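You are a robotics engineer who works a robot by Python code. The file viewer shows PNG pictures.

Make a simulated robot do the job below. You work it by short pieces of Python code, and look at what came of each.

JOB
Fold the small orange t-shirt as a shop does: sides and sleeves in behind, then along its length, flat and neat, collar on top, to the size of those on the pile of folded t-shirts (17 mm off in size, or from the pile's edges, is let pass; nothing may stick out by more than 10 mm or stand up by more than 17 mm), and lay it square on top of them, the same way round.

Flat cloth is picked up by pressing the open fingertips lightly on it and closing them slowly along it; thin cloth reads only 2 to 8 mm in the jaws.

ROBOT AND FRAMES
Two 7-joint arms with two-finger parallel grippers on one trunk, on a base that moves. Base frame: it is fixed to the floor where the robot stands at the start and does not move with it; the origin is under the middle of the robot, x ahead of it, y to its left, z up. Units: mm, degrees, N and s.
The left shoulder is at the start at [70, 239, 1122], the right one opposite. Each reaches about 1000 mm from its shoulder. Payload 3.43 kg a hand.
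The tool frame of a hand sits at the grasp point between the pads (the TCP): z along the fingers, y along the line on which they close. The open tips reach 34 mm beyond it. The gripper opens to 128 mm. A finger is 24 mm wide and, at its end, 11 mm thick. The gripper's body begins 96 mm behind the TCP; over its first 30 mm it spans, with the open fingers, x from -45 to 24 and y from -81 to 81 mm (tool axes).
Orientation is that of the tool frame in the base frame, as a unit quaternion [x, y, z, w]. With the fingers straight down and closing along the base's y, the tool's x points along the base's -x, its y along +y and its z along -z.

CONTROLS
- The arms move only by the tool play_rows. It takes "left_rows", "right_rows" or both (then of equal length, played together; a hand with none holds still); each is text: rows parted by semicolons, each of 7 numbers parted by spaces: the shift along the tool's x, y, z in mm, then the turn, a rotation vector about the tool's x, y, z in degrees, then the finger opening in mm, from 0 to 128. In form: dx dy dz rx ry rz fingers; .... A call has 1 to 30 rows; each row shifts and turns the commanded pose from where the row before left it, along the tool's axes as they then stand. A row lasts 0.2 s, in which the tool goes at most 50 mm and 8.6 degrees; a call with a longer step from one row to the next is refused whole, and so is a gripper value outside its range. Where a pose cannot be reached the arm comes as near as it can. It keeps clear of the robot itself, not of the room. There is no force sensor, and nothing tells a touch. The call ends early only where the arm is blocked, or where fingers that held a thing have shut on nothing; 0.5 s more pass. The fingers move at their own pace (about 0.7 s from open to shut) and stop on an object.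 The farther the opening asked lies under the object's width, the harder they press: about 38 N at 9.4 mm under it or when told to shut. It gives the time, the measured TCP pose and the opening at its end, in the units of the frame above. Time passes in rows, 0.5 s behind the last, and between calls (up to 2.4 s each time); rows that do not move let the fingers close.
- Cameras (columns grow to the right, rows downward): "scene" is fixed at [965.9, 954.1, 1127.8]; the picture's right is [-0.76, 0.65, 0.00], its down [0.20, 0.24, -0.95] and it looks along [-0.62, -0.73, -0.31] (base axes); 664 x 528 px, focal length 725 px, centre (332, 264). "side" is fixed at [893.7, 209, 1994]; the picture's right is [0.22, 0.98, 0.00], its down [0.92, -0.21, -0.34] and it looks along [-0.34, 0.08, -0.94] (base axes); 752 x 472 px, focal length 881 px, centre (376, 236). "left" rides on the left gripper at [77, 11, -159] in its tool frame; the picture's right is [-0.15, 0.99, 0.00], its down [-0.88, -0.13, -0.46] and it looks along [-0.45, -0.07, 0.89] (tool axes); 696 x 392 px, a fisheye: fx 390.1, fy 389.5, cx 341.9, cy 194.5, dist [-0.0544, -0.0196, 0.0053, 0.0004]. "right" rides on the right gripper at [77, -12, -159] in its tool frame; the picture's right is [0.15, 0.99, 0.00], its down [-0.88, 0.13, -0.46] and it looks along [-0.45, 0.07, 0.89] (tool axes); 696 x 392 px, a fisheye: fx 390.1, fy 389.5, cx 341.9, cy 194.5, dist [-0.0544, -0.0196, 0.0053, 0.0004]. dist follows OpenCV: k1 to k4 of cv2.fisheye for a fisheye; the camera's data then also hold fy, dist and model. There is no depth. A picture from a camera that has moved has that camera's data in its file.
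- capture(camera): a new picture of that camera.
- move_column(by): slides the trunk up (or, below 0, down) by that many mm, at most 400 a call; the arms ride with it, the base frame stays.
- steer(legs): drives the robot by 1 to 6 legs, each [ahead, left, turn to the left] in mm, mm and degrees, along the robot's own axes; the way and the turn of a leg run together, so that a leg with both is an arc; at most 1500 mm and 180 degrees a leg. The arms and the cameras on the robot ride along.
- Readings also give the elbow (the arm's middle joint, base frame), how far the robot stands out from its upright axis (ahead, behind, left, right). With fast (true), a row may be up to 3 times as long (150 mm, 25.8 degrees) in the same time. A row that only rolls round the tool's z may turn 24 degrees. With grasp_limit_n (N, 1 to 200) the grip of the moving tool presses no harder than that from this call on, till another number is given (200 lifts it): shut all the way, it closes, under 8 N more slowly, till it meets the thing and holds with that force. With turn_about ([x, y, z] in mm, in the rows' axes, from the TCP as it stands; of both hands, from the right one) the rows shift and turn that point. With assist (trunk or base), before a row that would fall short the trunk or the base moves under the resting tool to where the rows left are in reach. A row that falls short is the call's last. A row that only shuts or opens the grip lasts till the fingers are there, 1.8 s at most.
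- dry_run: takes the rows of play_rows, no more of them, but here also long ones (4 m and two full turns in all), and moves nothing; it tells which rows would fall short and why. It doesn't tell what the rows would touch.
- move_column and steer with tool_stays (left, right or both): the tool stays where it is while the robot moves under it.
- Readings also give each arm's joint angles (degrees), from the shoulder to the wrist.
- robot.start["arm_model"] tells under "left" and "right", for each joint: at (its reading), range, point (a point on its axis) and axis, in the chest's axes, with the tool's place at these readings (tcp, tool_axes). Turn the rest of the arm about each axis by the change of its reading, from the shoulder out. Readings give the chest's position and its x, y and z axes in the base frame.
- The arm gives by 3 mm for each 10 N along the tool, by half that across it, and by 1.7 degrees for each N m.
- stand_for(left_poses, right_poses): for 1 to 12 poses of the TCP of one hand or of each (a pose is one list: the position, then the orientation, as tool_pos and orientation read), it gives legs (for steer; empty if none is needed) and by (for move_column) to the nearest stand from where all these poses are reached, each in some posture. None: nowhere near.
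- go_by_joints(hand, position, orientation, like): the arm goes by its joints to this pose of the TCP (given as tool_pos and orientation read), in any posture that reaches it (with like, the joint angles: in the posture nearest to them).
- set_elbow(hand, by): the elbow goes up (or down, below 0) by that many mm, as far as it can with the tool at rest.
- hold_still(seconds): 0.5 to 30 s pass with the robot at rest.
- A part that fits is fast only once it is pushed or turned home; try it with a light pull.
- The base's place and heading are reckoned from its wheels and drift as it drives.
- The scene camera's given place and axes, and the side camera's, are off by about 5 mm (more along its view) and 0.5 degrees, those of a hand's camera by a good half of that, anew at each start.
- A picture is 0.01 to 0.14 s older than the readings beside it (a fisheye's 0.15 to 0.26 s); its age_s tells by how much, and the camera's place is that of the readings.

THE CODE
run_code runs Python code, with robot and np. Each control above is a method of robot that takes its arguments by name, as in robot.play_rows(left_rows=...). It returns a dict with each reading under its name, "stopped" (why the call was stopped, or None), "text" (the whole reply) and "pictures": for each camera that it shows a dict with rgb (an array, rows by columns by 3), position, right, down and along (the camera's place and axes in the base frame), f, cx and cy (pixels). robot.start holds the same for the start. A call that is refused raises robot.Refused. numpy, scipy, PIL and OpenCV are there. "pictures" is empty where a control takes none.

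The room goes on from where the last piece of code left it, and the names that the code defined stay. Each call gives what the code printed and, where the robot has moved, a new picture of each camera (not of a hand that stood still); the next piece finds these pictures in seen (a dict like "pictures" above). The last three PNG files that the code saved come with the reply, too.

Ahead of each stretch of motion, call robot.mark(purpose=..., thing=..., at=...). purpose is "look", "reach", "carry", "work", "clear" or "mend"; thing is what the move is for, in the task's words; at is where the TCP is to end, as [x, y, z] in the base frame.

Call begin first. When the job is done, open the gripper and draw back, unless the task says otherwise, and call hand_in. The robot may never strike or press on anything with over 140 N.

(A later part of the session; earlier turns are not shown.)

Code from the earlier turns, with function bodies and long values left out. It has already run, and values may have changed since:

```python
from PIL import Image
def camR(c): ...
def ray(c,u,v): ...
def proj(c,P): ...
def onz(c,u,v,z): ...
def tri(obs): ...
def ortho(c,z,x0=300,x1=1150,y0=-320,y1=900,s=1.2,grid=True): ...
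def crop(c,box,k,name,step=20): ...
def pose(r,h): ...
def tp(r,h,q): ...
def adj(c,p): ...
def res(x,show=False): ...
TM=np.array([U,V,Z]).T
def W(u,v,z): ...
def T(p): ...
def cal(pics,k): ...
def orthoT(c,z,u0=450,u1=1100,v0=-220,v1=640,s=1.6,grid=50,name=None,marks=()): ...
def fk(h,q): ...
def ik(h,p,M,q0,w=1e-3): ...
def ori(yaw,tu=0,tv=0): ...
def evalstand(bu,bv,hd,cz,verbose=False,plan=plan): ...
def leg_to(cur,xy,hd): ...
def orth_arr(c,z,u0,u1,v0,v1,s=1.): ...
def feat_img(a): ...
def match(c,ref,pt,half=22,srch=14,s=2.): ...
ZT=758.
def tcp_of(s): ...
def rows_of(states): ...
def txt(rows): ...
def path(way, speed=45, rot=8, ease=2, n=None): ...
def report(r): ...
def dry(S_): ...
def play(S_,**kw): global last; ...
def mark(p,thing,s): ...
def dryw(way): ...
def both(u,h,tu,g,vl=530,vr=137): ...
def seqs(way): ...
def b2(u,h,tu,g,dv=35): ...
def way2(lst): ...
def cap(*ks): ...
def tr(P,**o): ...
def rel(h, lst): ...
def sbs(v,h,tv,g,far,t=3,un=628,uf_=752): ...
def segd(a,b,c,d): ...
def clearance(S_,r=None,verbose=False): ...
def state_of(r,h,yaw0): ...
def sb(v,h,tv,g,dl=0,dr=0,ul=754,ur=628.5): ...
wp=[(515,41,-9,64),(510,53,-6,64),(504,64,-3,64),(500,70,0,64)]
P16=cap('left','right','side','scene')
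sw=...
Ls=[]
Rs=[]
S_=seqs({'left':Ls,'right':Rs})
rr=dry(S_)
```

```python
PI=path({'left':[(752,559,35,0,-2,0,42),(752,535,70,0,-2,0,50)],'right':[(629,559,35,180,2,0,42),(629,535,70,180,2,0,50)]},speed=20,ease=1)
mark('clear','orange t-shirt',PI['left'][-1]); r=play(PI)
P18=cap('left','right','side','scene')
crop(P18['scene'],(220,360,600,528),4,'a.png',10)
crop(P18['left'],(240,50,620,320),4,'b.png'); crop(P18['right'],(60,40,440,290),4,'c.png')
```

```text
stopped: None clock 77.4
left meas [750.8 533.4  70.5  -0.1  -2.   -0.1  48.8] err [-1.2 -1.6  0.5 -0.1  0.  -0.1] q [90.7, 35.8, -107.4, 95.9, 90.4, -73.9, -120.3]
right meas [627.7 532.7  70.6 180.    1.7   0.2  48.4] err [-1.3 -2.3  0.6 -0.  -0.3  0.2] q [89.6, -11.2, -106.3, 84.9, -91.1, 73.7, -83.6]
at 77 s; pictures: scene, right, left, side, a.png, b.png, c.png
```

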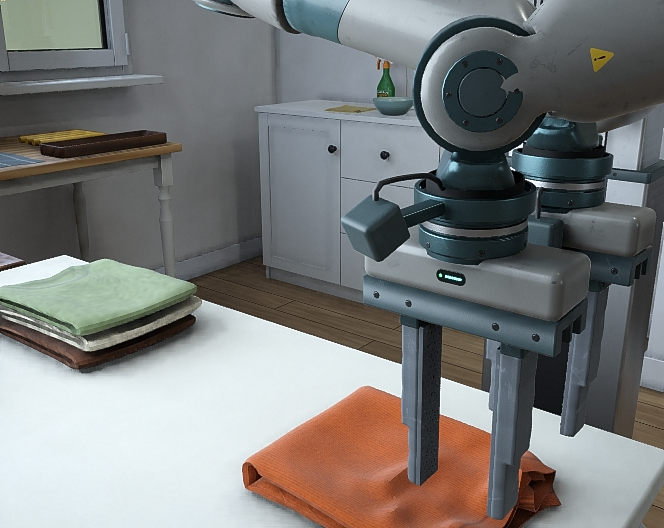

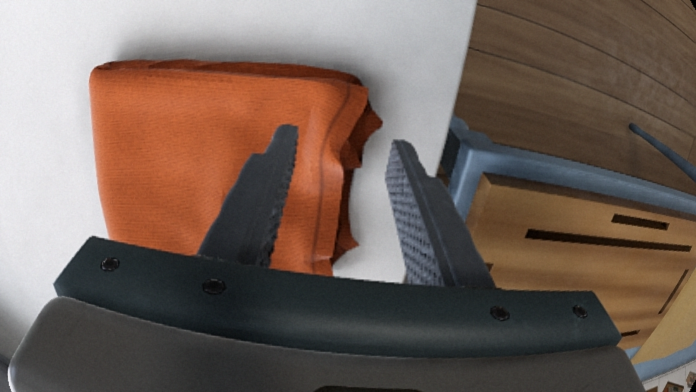

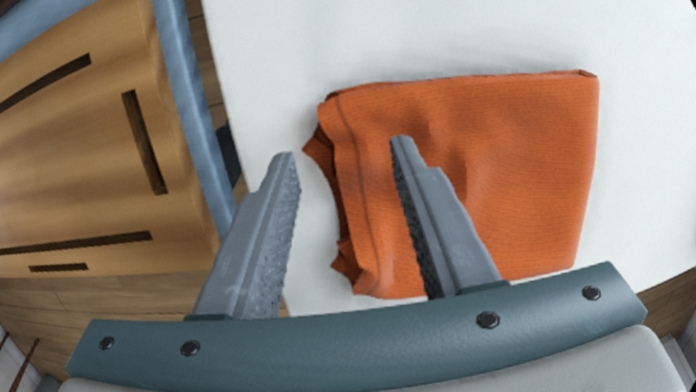

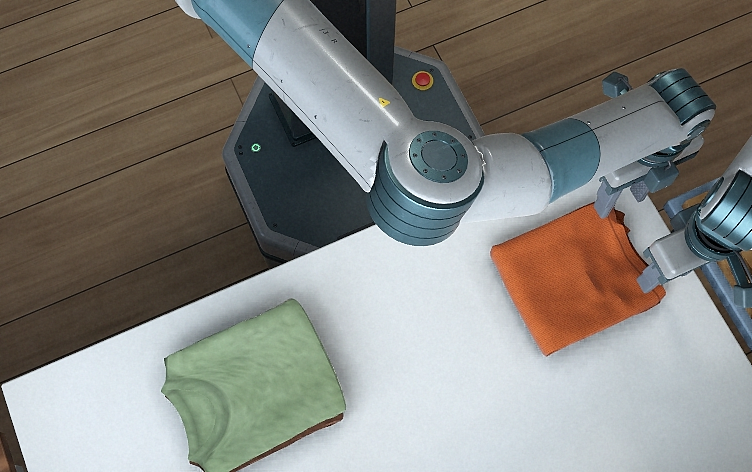

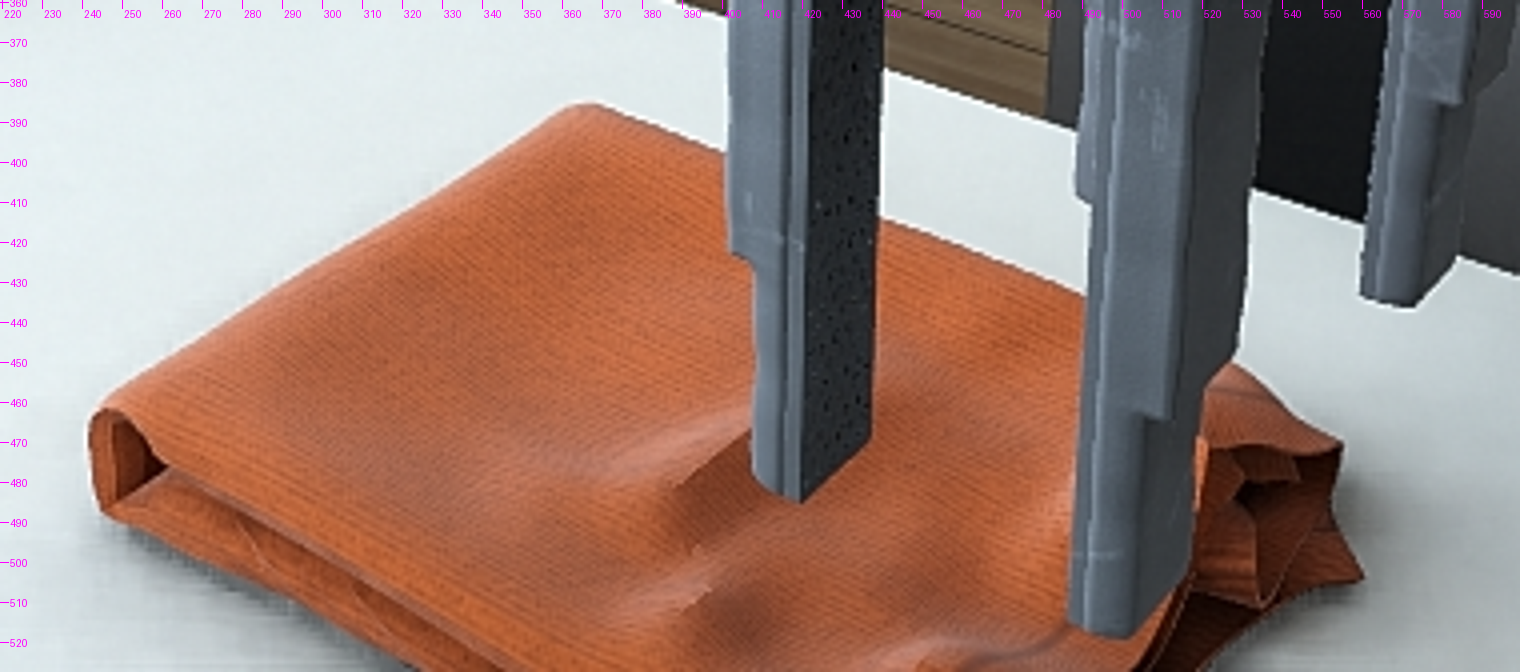

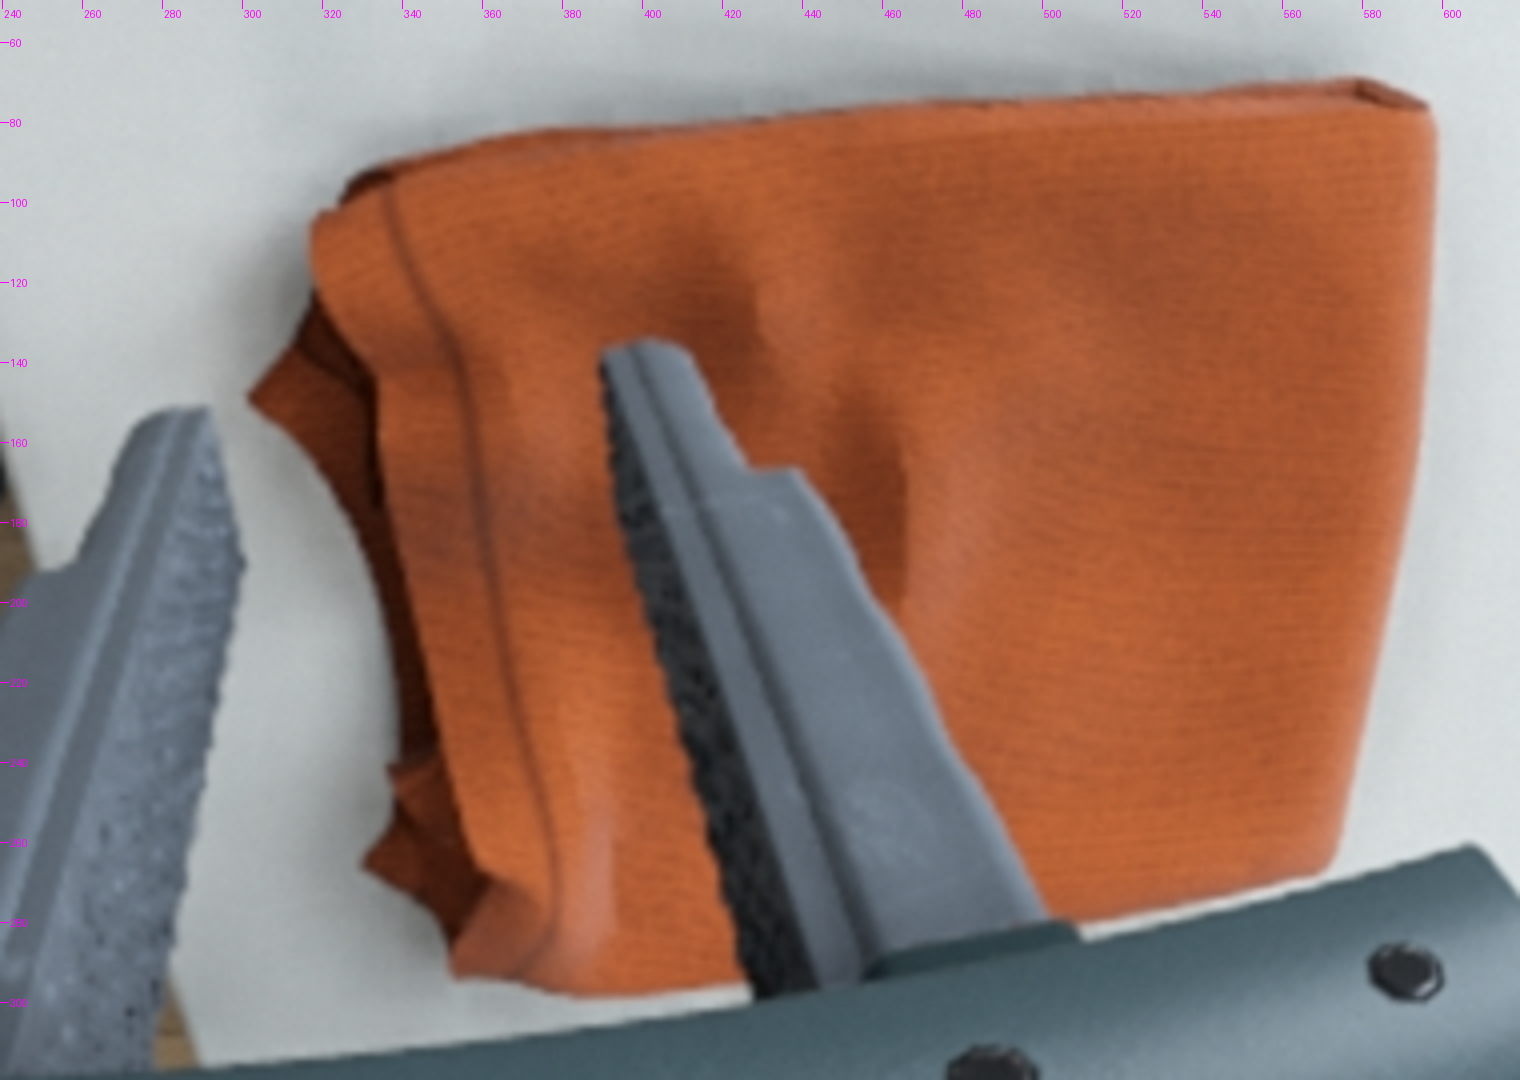

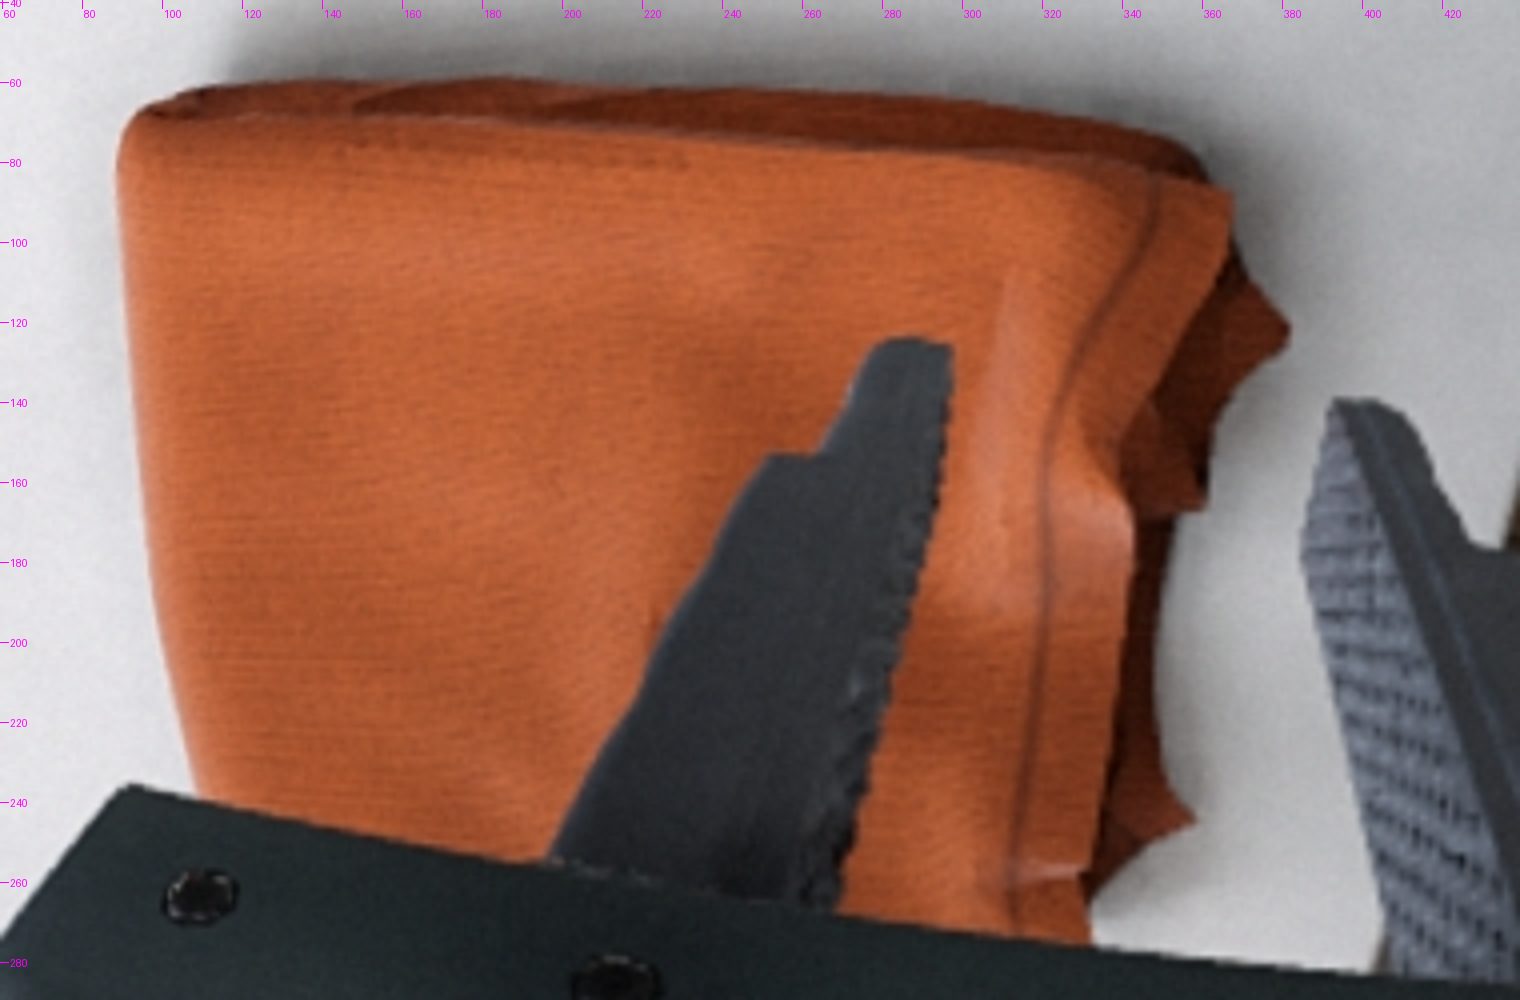

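```python
print('hem near corner',tr(P18,right=(367,87),left=(353,293),scene=(555,470)))
print('collar near',tr(P18,right=(382,121),left=(330,265),scene=(560,503)))
print('collar far',tr(P18,right=(358,244),left=(301,149)))
print('flap corner',tr(P18,right=(361,166),left=(336,241),scene=(534,511)))
# hem edge and stitch: intersect right-camera rays with the left-camera curve
def curve_tri(P,ka,pts,kb,poly):
    poly=np.array(poly,float); t=np.linspace(0,len(poly)-1,400); pb=np.c_[np.interp(t,np.arange(len(poly)),poly[:,0]),np.interp(t,np.arange(len(poly)),poly[:,1])]
    for uv in pts:
        o,d=ray(cal(P,ka),*uv); zs=np.arange(0,70,.5)+ZT; X=o+d*((zs-o[2])/d[2])[:,None]; q=proj(cal(P,kb),X)
        dd=np.linalg.norm(q[:,None]-pb[None],axis=2).min(1); i=dd.argmin(); print(uv,(T(X[i])-[0,0,ZT]).round(1),dd[i].round(1))
print('fold far corner bottom/top (scene, u=778 plane)')
for uv in [(246,489),(243,465),(247,461),(262,476),(300,497),(340,520)]:
    o,d=ray(cal(P18,'scene'),*uv); o,d=T(o),TM.T@d; print(uv,(o+d*(777-o[0])/d[0]-[0,0,ZT]).round(1))
print('near top edge (scene, u=608 plane)')
for uv in [(366,385),(400,397),(440,414),(490,433),(528,450)]:
    o,d=ray(cal(P18,'scene'),*uv); o,d=T(o),TM.T@d; print(uv,(o+d*(610-o[0])/d[0]-[0,0,ZT]).round(1))
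print('fold top (scene, v=352 plane)')
for uv in [(250,457),(280,438),(310,419),(340,398),(360,386)]:
    o,d=ray(cal(P18,'scene'),*uv); o,d=T(o),TM.T@d; print(uv,(o+d*(351-o[1])/d[1]-[0,0,ZT]).round(1))
ims=[]
for z in (20,30,40):
    a=orthoT(cal(P18,'side'),ZT+z,580,800,470,590,3,grid=20); b=orthoT(cal(P18,'right'),ZT+z,580,800,470,590,3,grid=20); c=orthoT(cal(P18,'left'),ZT+z,580,800,470,590,3,grid=20)
    im=Image.new('RGB',(a.width*3,a.height)); [im.paste(x,(i*a.width,0)) for i,x in enumerate((a,b,c))]; im.save(f'z{z}.png')
```

```text
hem near corner (array([603.7, 546.1,  12.5]), [0.6, 1.3, 1.0])
collar near (array([629.2, 561.9,   1.5]), [0.6, 1.2, 0.9])
collar far (array([736.5, 563.9,   1.7]), [1.4, 1.4])
flap corner (array([661.4, 552.2,  10.2]), [0.7, 0.9, 0.7])
fold far corner bottom/top (scene, u=778 plane)
(246, 489) [777.  351.9   5.8]
(243, 465) [777.  349.6  27.8]
(247, 461) [777.  354.4  33.5]
(262, 476) [777.  370.9  26.3]
(300, 497) [777.  411.   24.5]
(340, 520) [777.  450.   21.9]
near top edge (scene, u=608 plane)
(366, 385) [610.  353.5  33.8]
(400, 397) [610.  393.4  33.9]
(440, 414) [610.  437.2  31.2]
(490, 433) [610.  487.6  30.2]
(528, 450) [610.  523.2  27.1]
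fold top (scene, v=352 plane)
(250, 457) [770.1 351.   32.4]
(280, 438) [733.4 351.   32.5]
(310, 419) [693.1 351.   32.7]
(340, 398) [648.8 351.   35.1]
(360, 386) [616.6 351.   34.6]
at 77 s; pictures: z20.png, z30.png, z40.png
```

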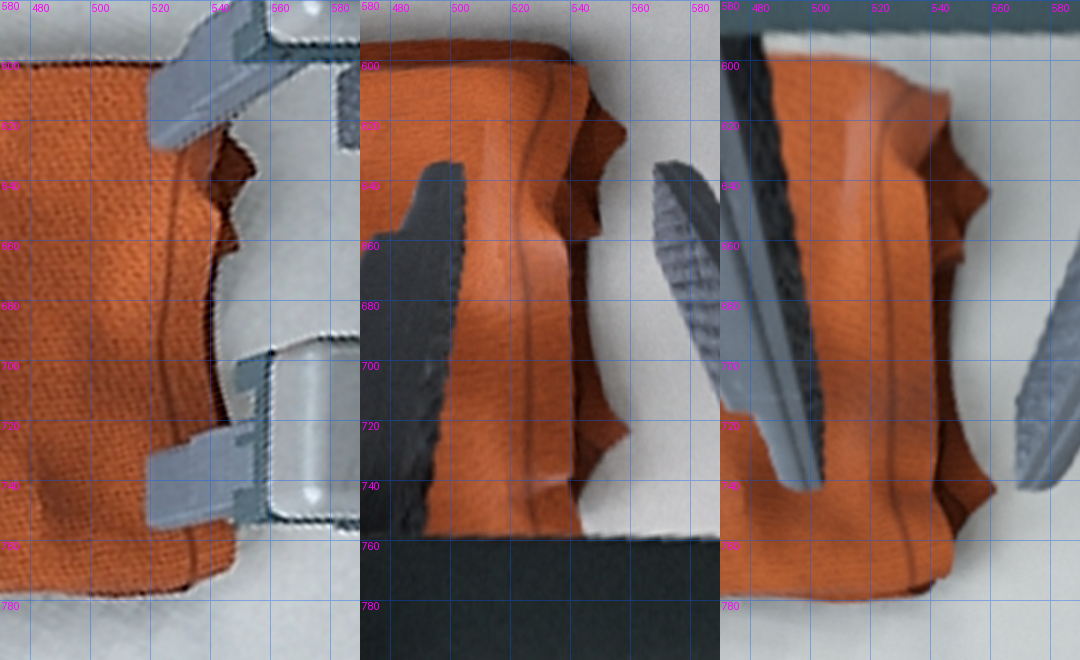

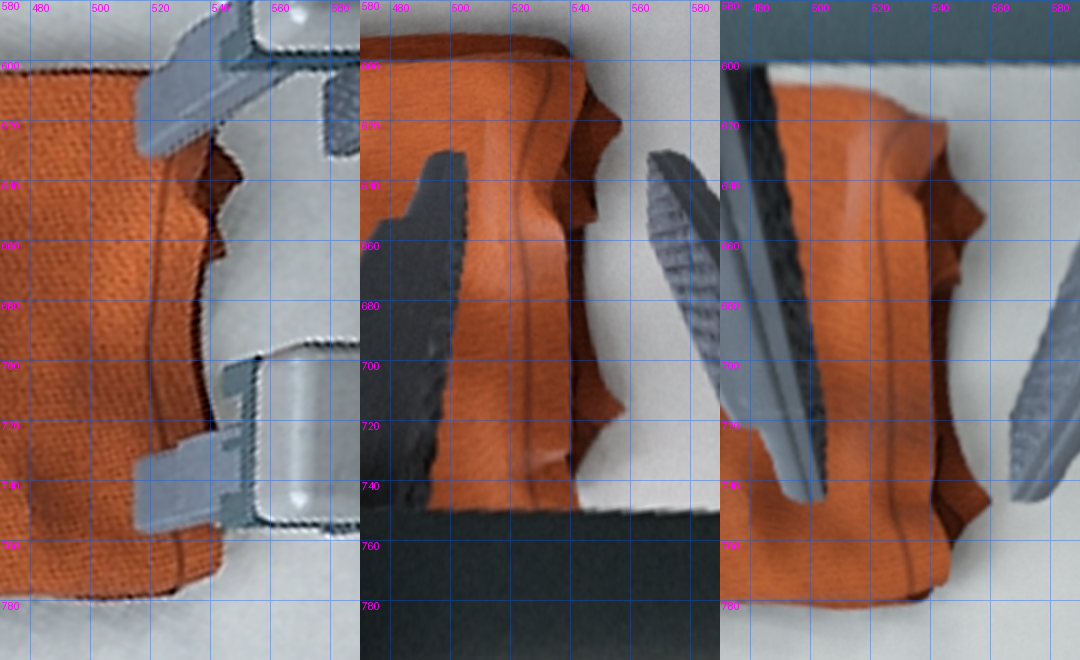

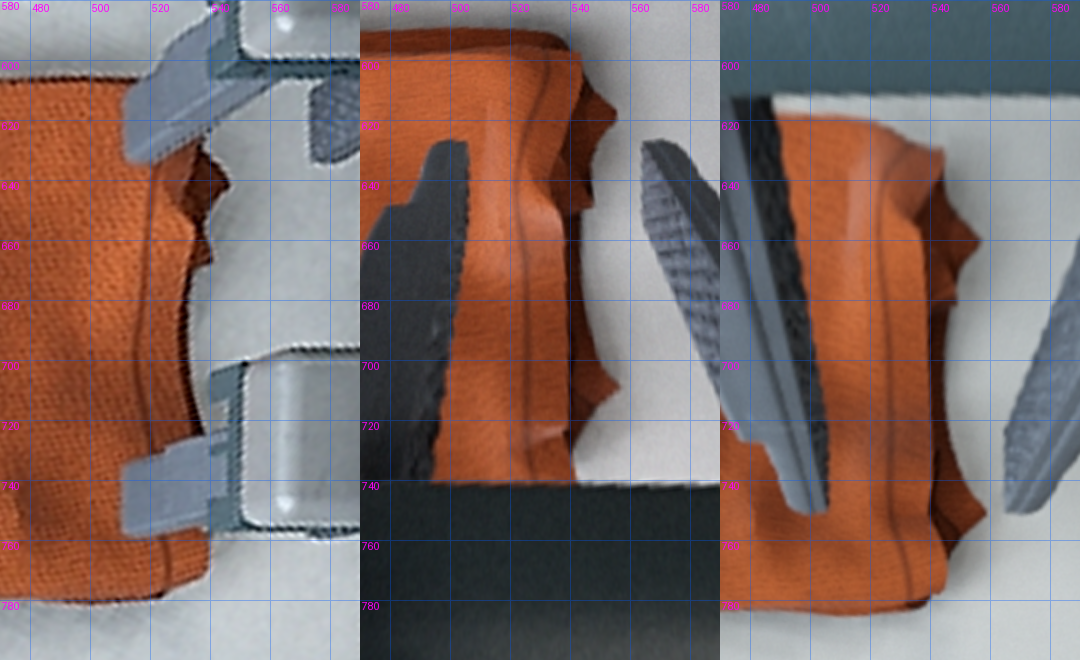

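```python
def sb2(v,h,tv,g,du=0,dh=(0,0),dt=(0,0),dv=(0,0)): return (756.5+du,v+dv[0],h+dh[0],0,-2,tv+dt[0],g),(624.5+du,v+dv[1],h+dh[1],180,2,tv+dt[1],g)
S_=seqs(way2([sb2(v,h,t,54) for v,h,t in [(526,64,-1),(514,52,-2),(508,38,-2),(508,25,-2),(508,16,-2),(508,11,-2),(508,8,-2)]]))
mark('reach','orange t-shirt: collar end of the packet',S_['left'][-1]); r=play(S_)
P19=cap('left','right','side','scene')
crop(P19['left'],(240,60,520,260),5,'b.png'); crop(P19['right'],(180,60,460,260),5,'c.png')
```

```text
stopped: None clock 79.3
left meas [755.8 506.3  11.4  -0.2  -2.   -2.2  53.6] err [-0.7 -1.7  3.4 -0.2  0.  -0.2] q [84.3, 32.5, -107.0, 91.1, 87.2, -69.1, -120.8]
right meas [623.  506.1  10.3 180.1   1.9  -1.8  54.4] err [-1.5 -1.9  2.3  0.1 -0.1  0.2] q [85.2, -10.2, -111.1, 85.1, -95.2, 71.5, -82.7]
at 79 s; pictures: scene, right, left, side, b.png, c.png
```

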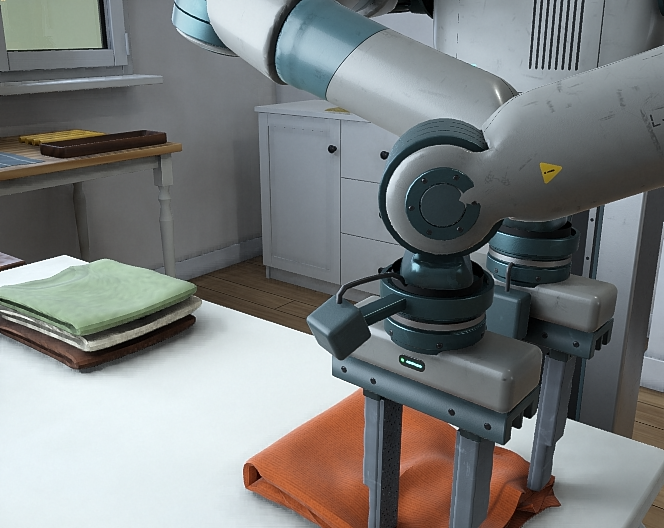

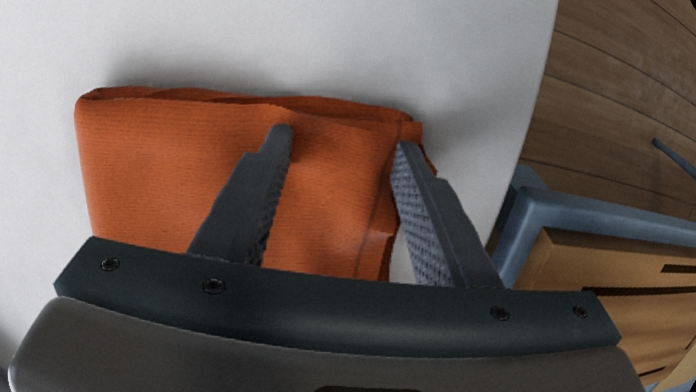

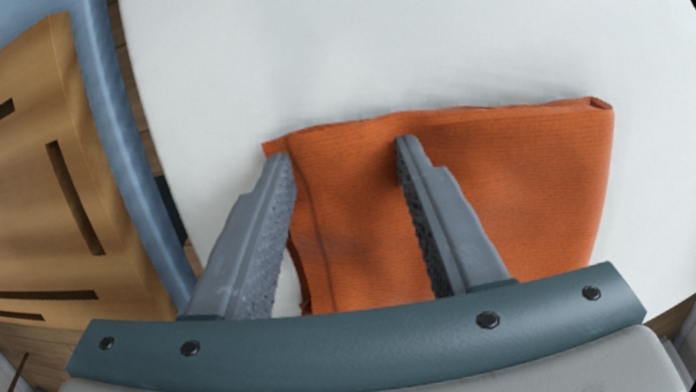

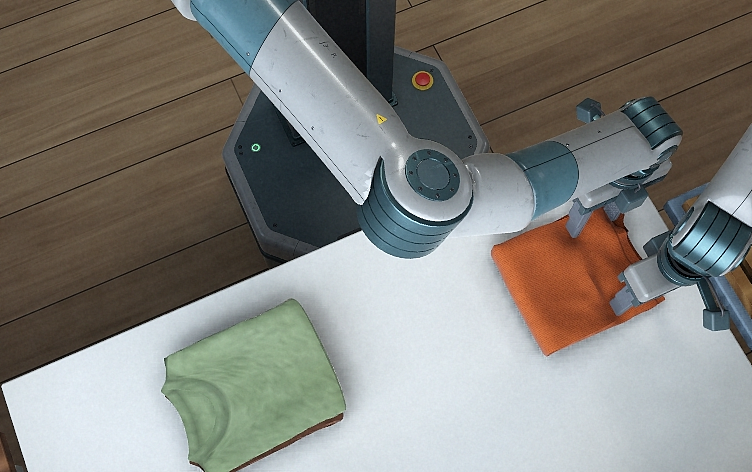

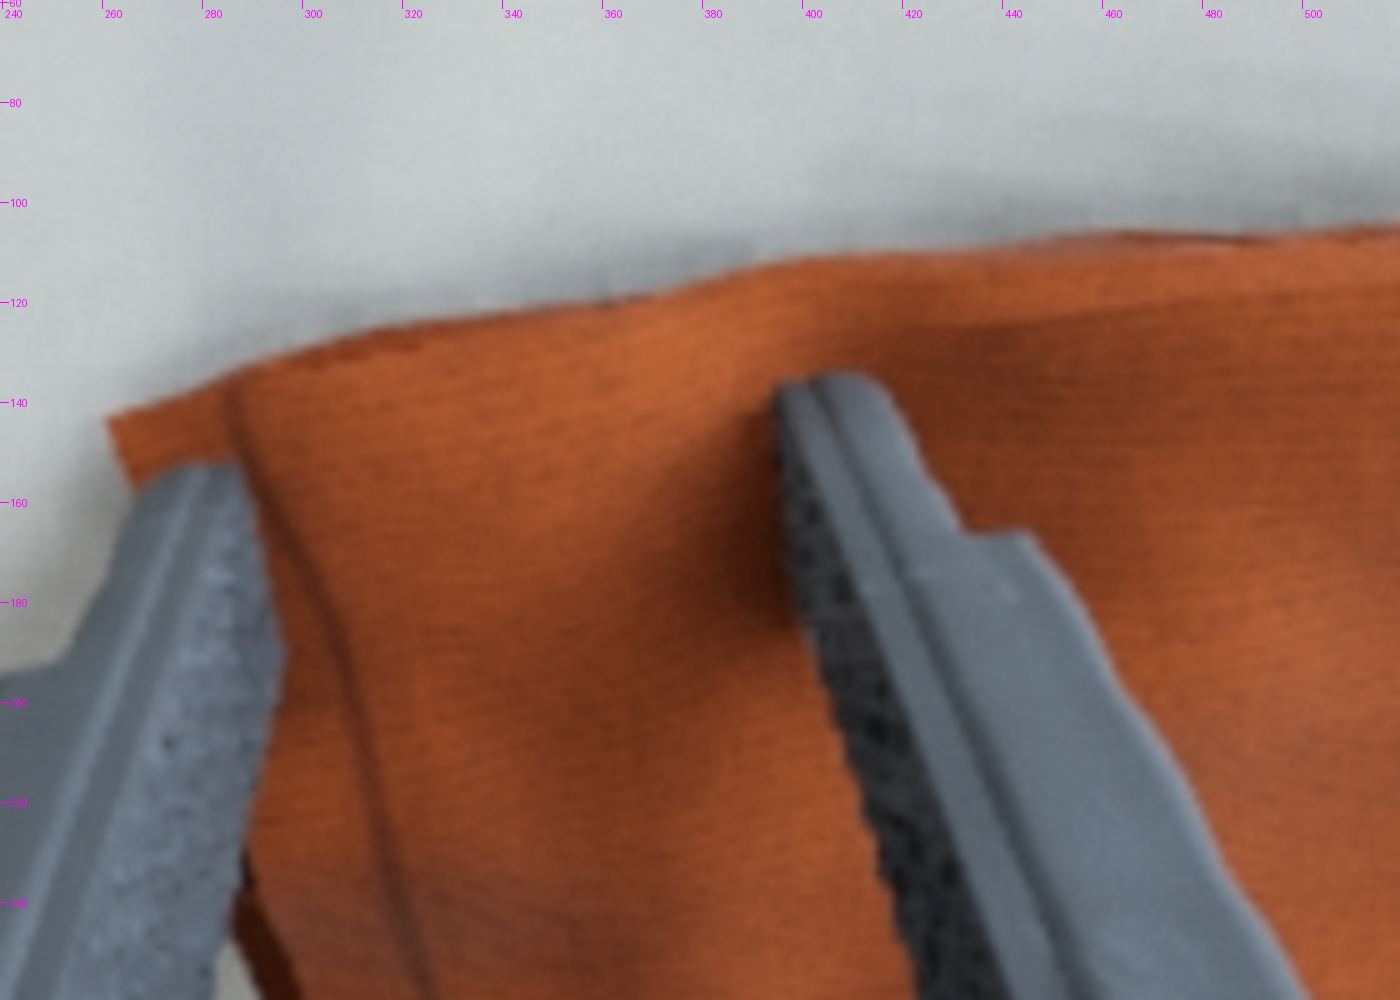

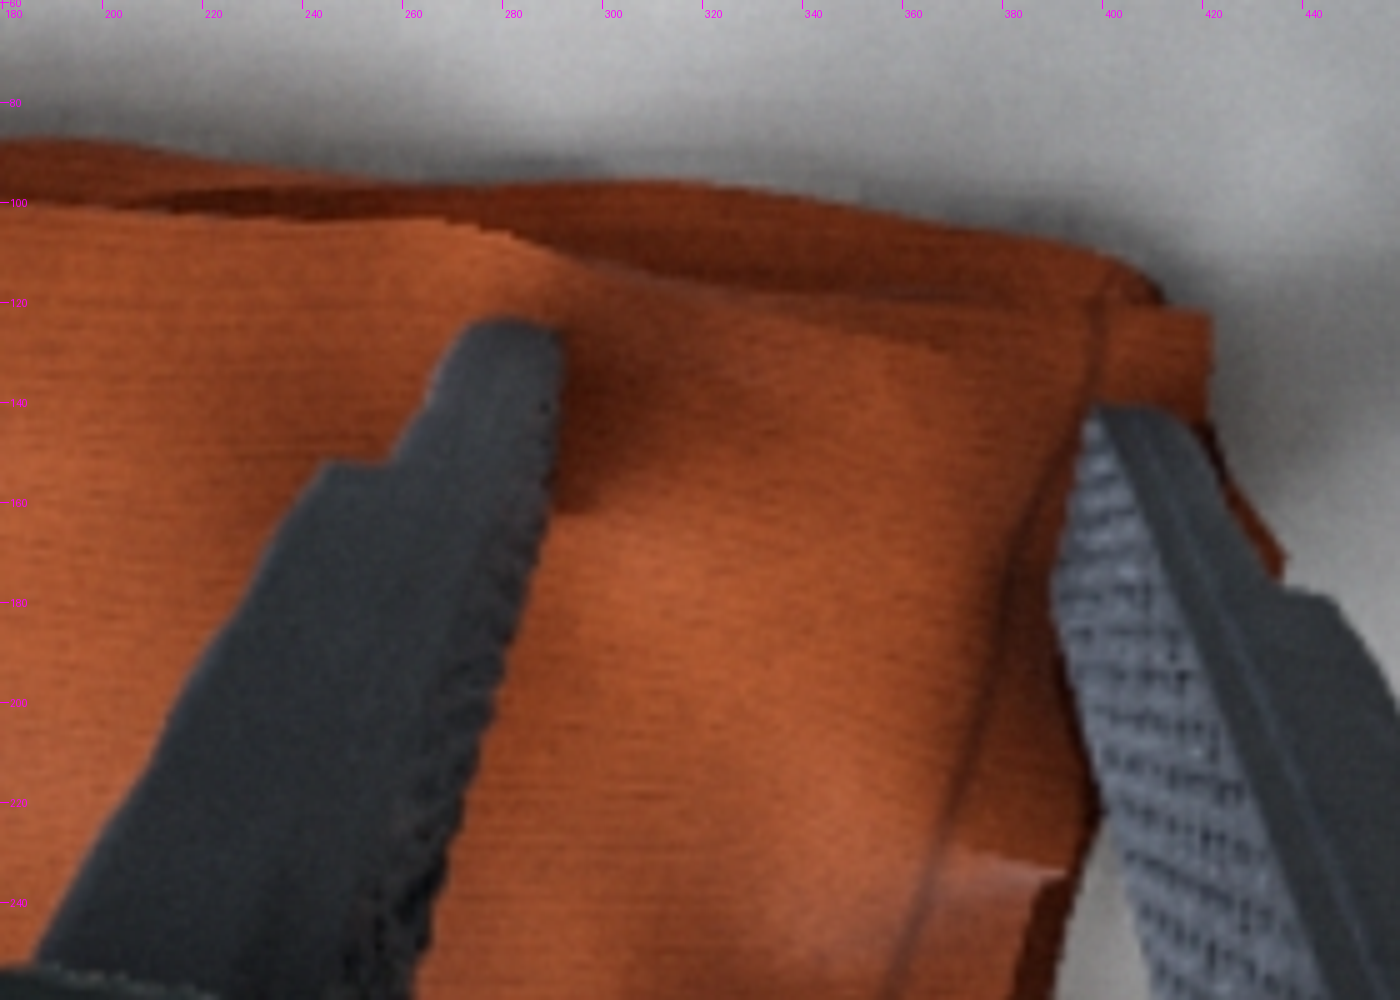

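```python
lst=[]
for g in (50,46,42,38,34,30,26,22,18,12,0):
    ge=max(g,13); t=-np.degrees(np.arcsin(2.3/(ge+11)))
    lst.append(sb2(508-(54-ge)/2,7.3,t,g,dh=(0.3,0)))
r=play(seqs(way2(lst)))
P20=cap('left','right','side','scene')
crop(P20['left'],(240,60,520,300),5,'b.png'); crop(P20['right'],(180,60,460,290),5,'c.png'); crop(P20['scene'],(330,400,600,528),5,'a.png')
```

```text
stopped: None clock 82.4
left meas [756.4 486.8  12.7   0.2  -1.8  -5.2   8.4] err [-0.1 -0.7  5.1  0.2  0.2  0.3] q [83.7, 31.9, -106.2, 90.7, 88.4, -66.9, -120.8]
right meas [623.  487.1  11.1 180.1   2.1  -4.9   9.6] err [-1.5 -0.4  3.8  0.1  0.1  0.5] q [85.8, -10.0, -112.1, 85.8, -94.6, 73.5, -82.6]
at 83 s; pictures: scene, right, left, side, b.png, c.png, a.png
```

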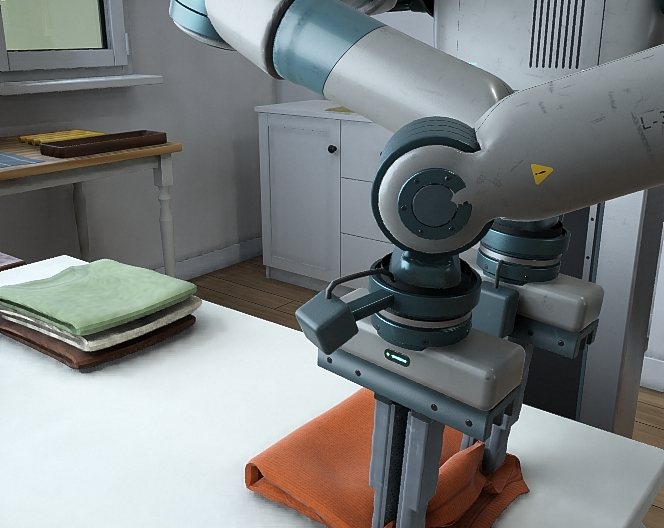

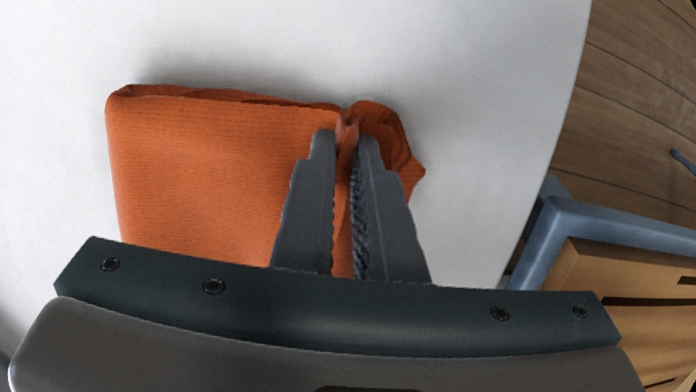

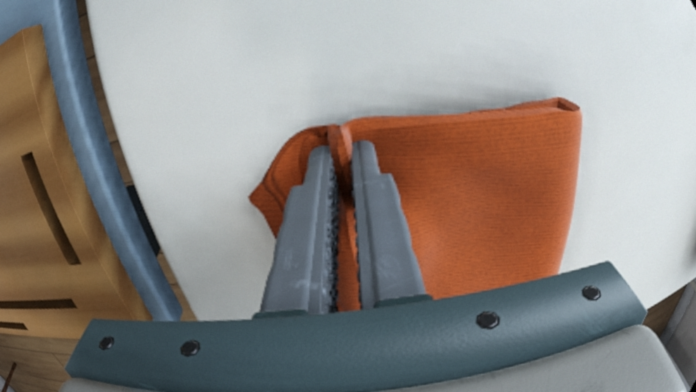

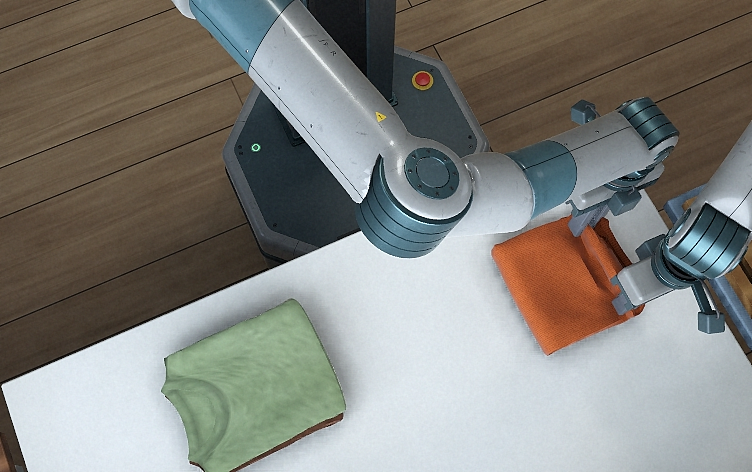

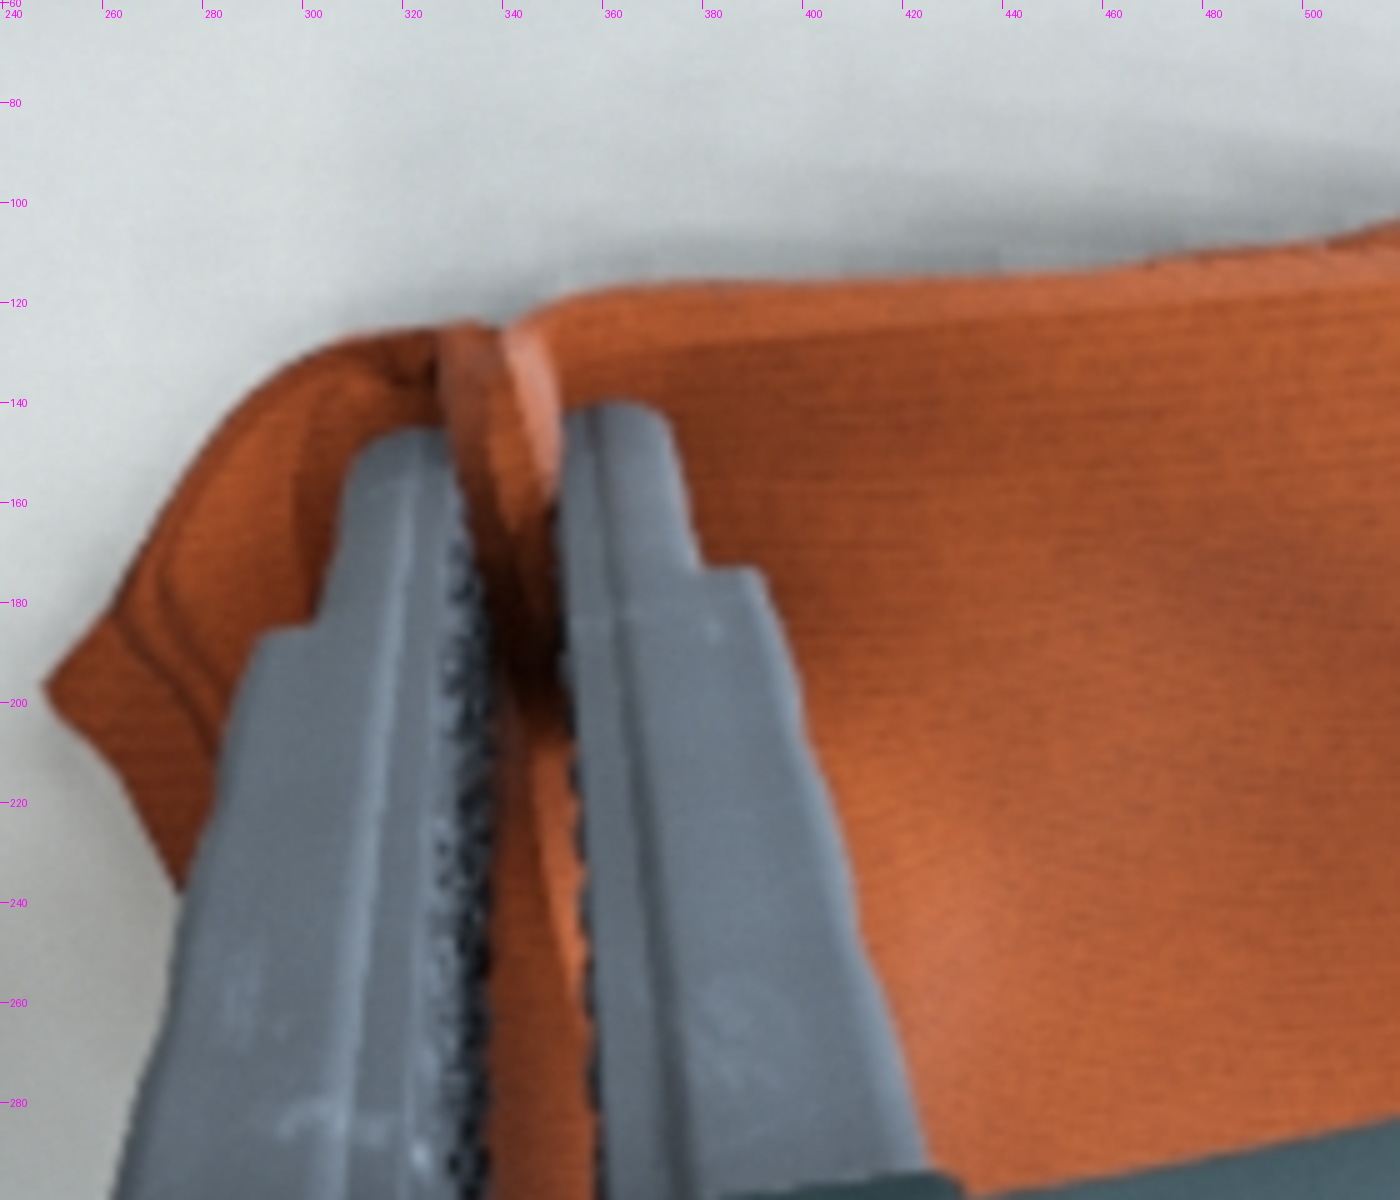

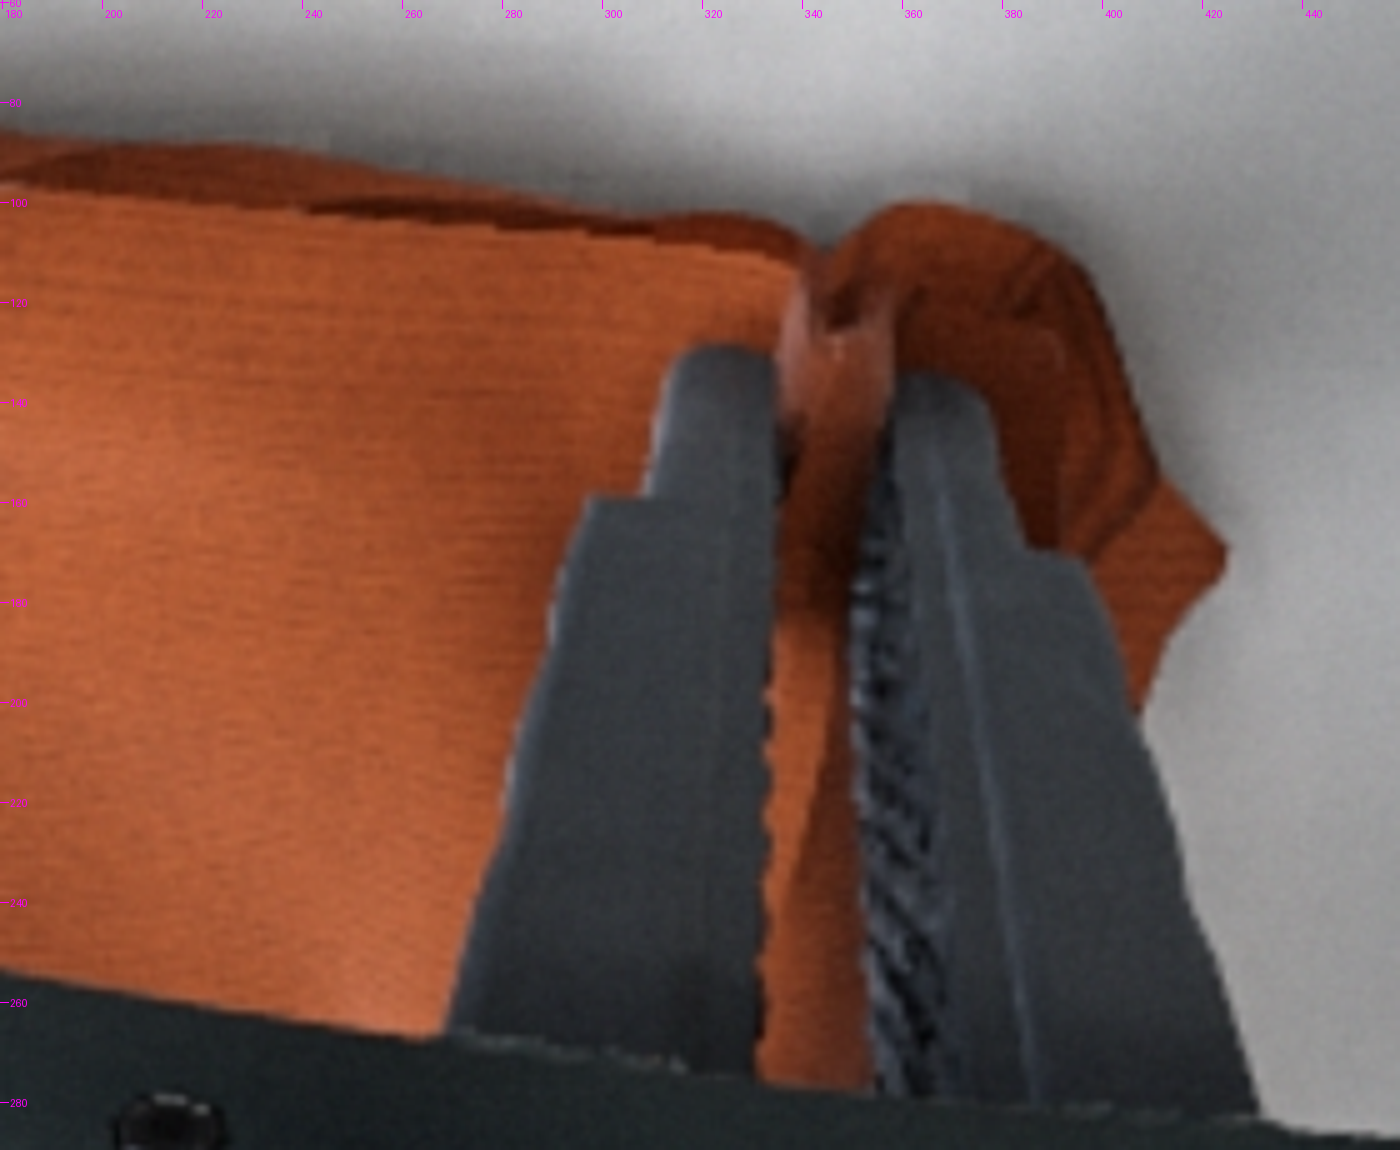

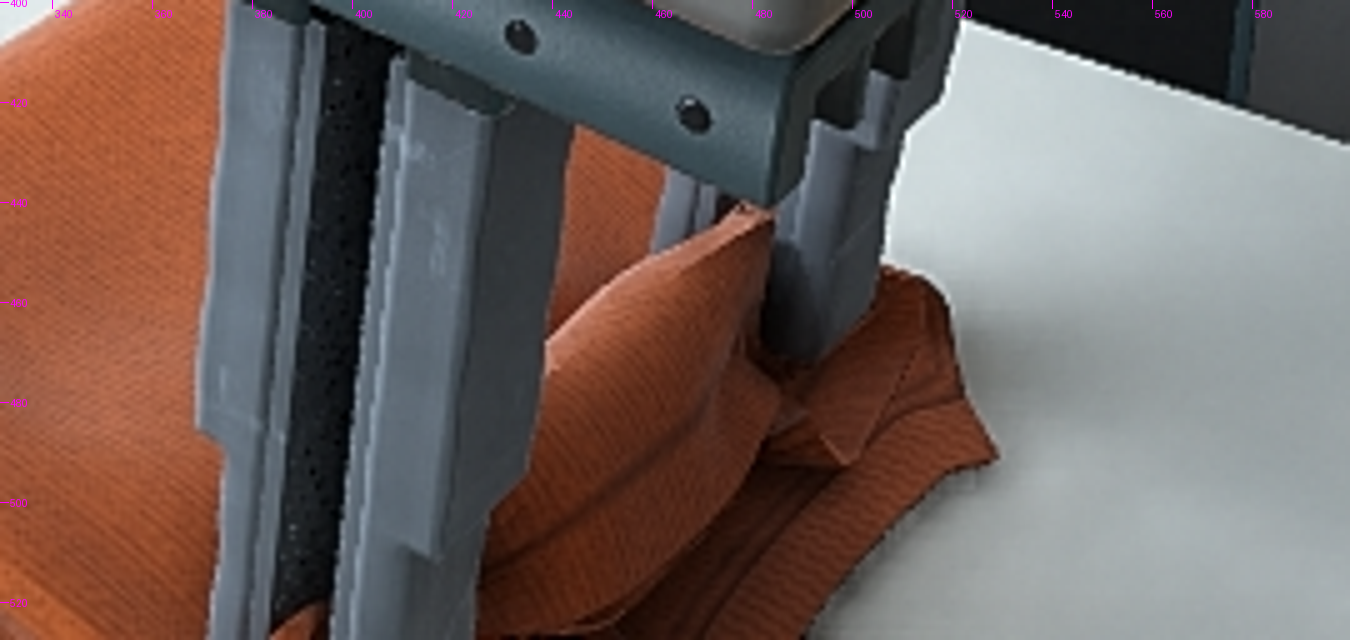

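```python
PJ=path(way2([sb2(486,35,-3,0),sb2(474,75,2,0)]),speed=14,ease=1.5)
mark('carry','folded orange t-shirt',sb2(-71,80,20,0,du=-38)[0]); r=play(PJ)
P21=cap('left','right','side','scene')
crop(P21['left'],(220,60,520,300),5,'b.png'); crop(P21['right'],(160,60,460,290),5,'c.png'); crop(P21['scene'],(230,330,600,528),4,'a.png')
```

```text
stopped: None clock 84.6
left meas [755.6 473.4  75.9   0.2  -1.9   1.9   8. ] err [-0.9 -0.6  0.9  0.2  0.1 -0.1] q [90.9, 27.8, -107.1, 93.1, 90.6, -75.8, -114.7]
right meas [622.9 472.5  75.5 180.    1.6   2.    9.2] err [-1.6 -1.5  0.5  0.  -0.4  0. ] q [91.0, -2.3, -107.0, 96.7, -93.3, 71.3, -80.3]
at 85 s; pictures: scene, right, left, side, b.png, c.png, a.png
```

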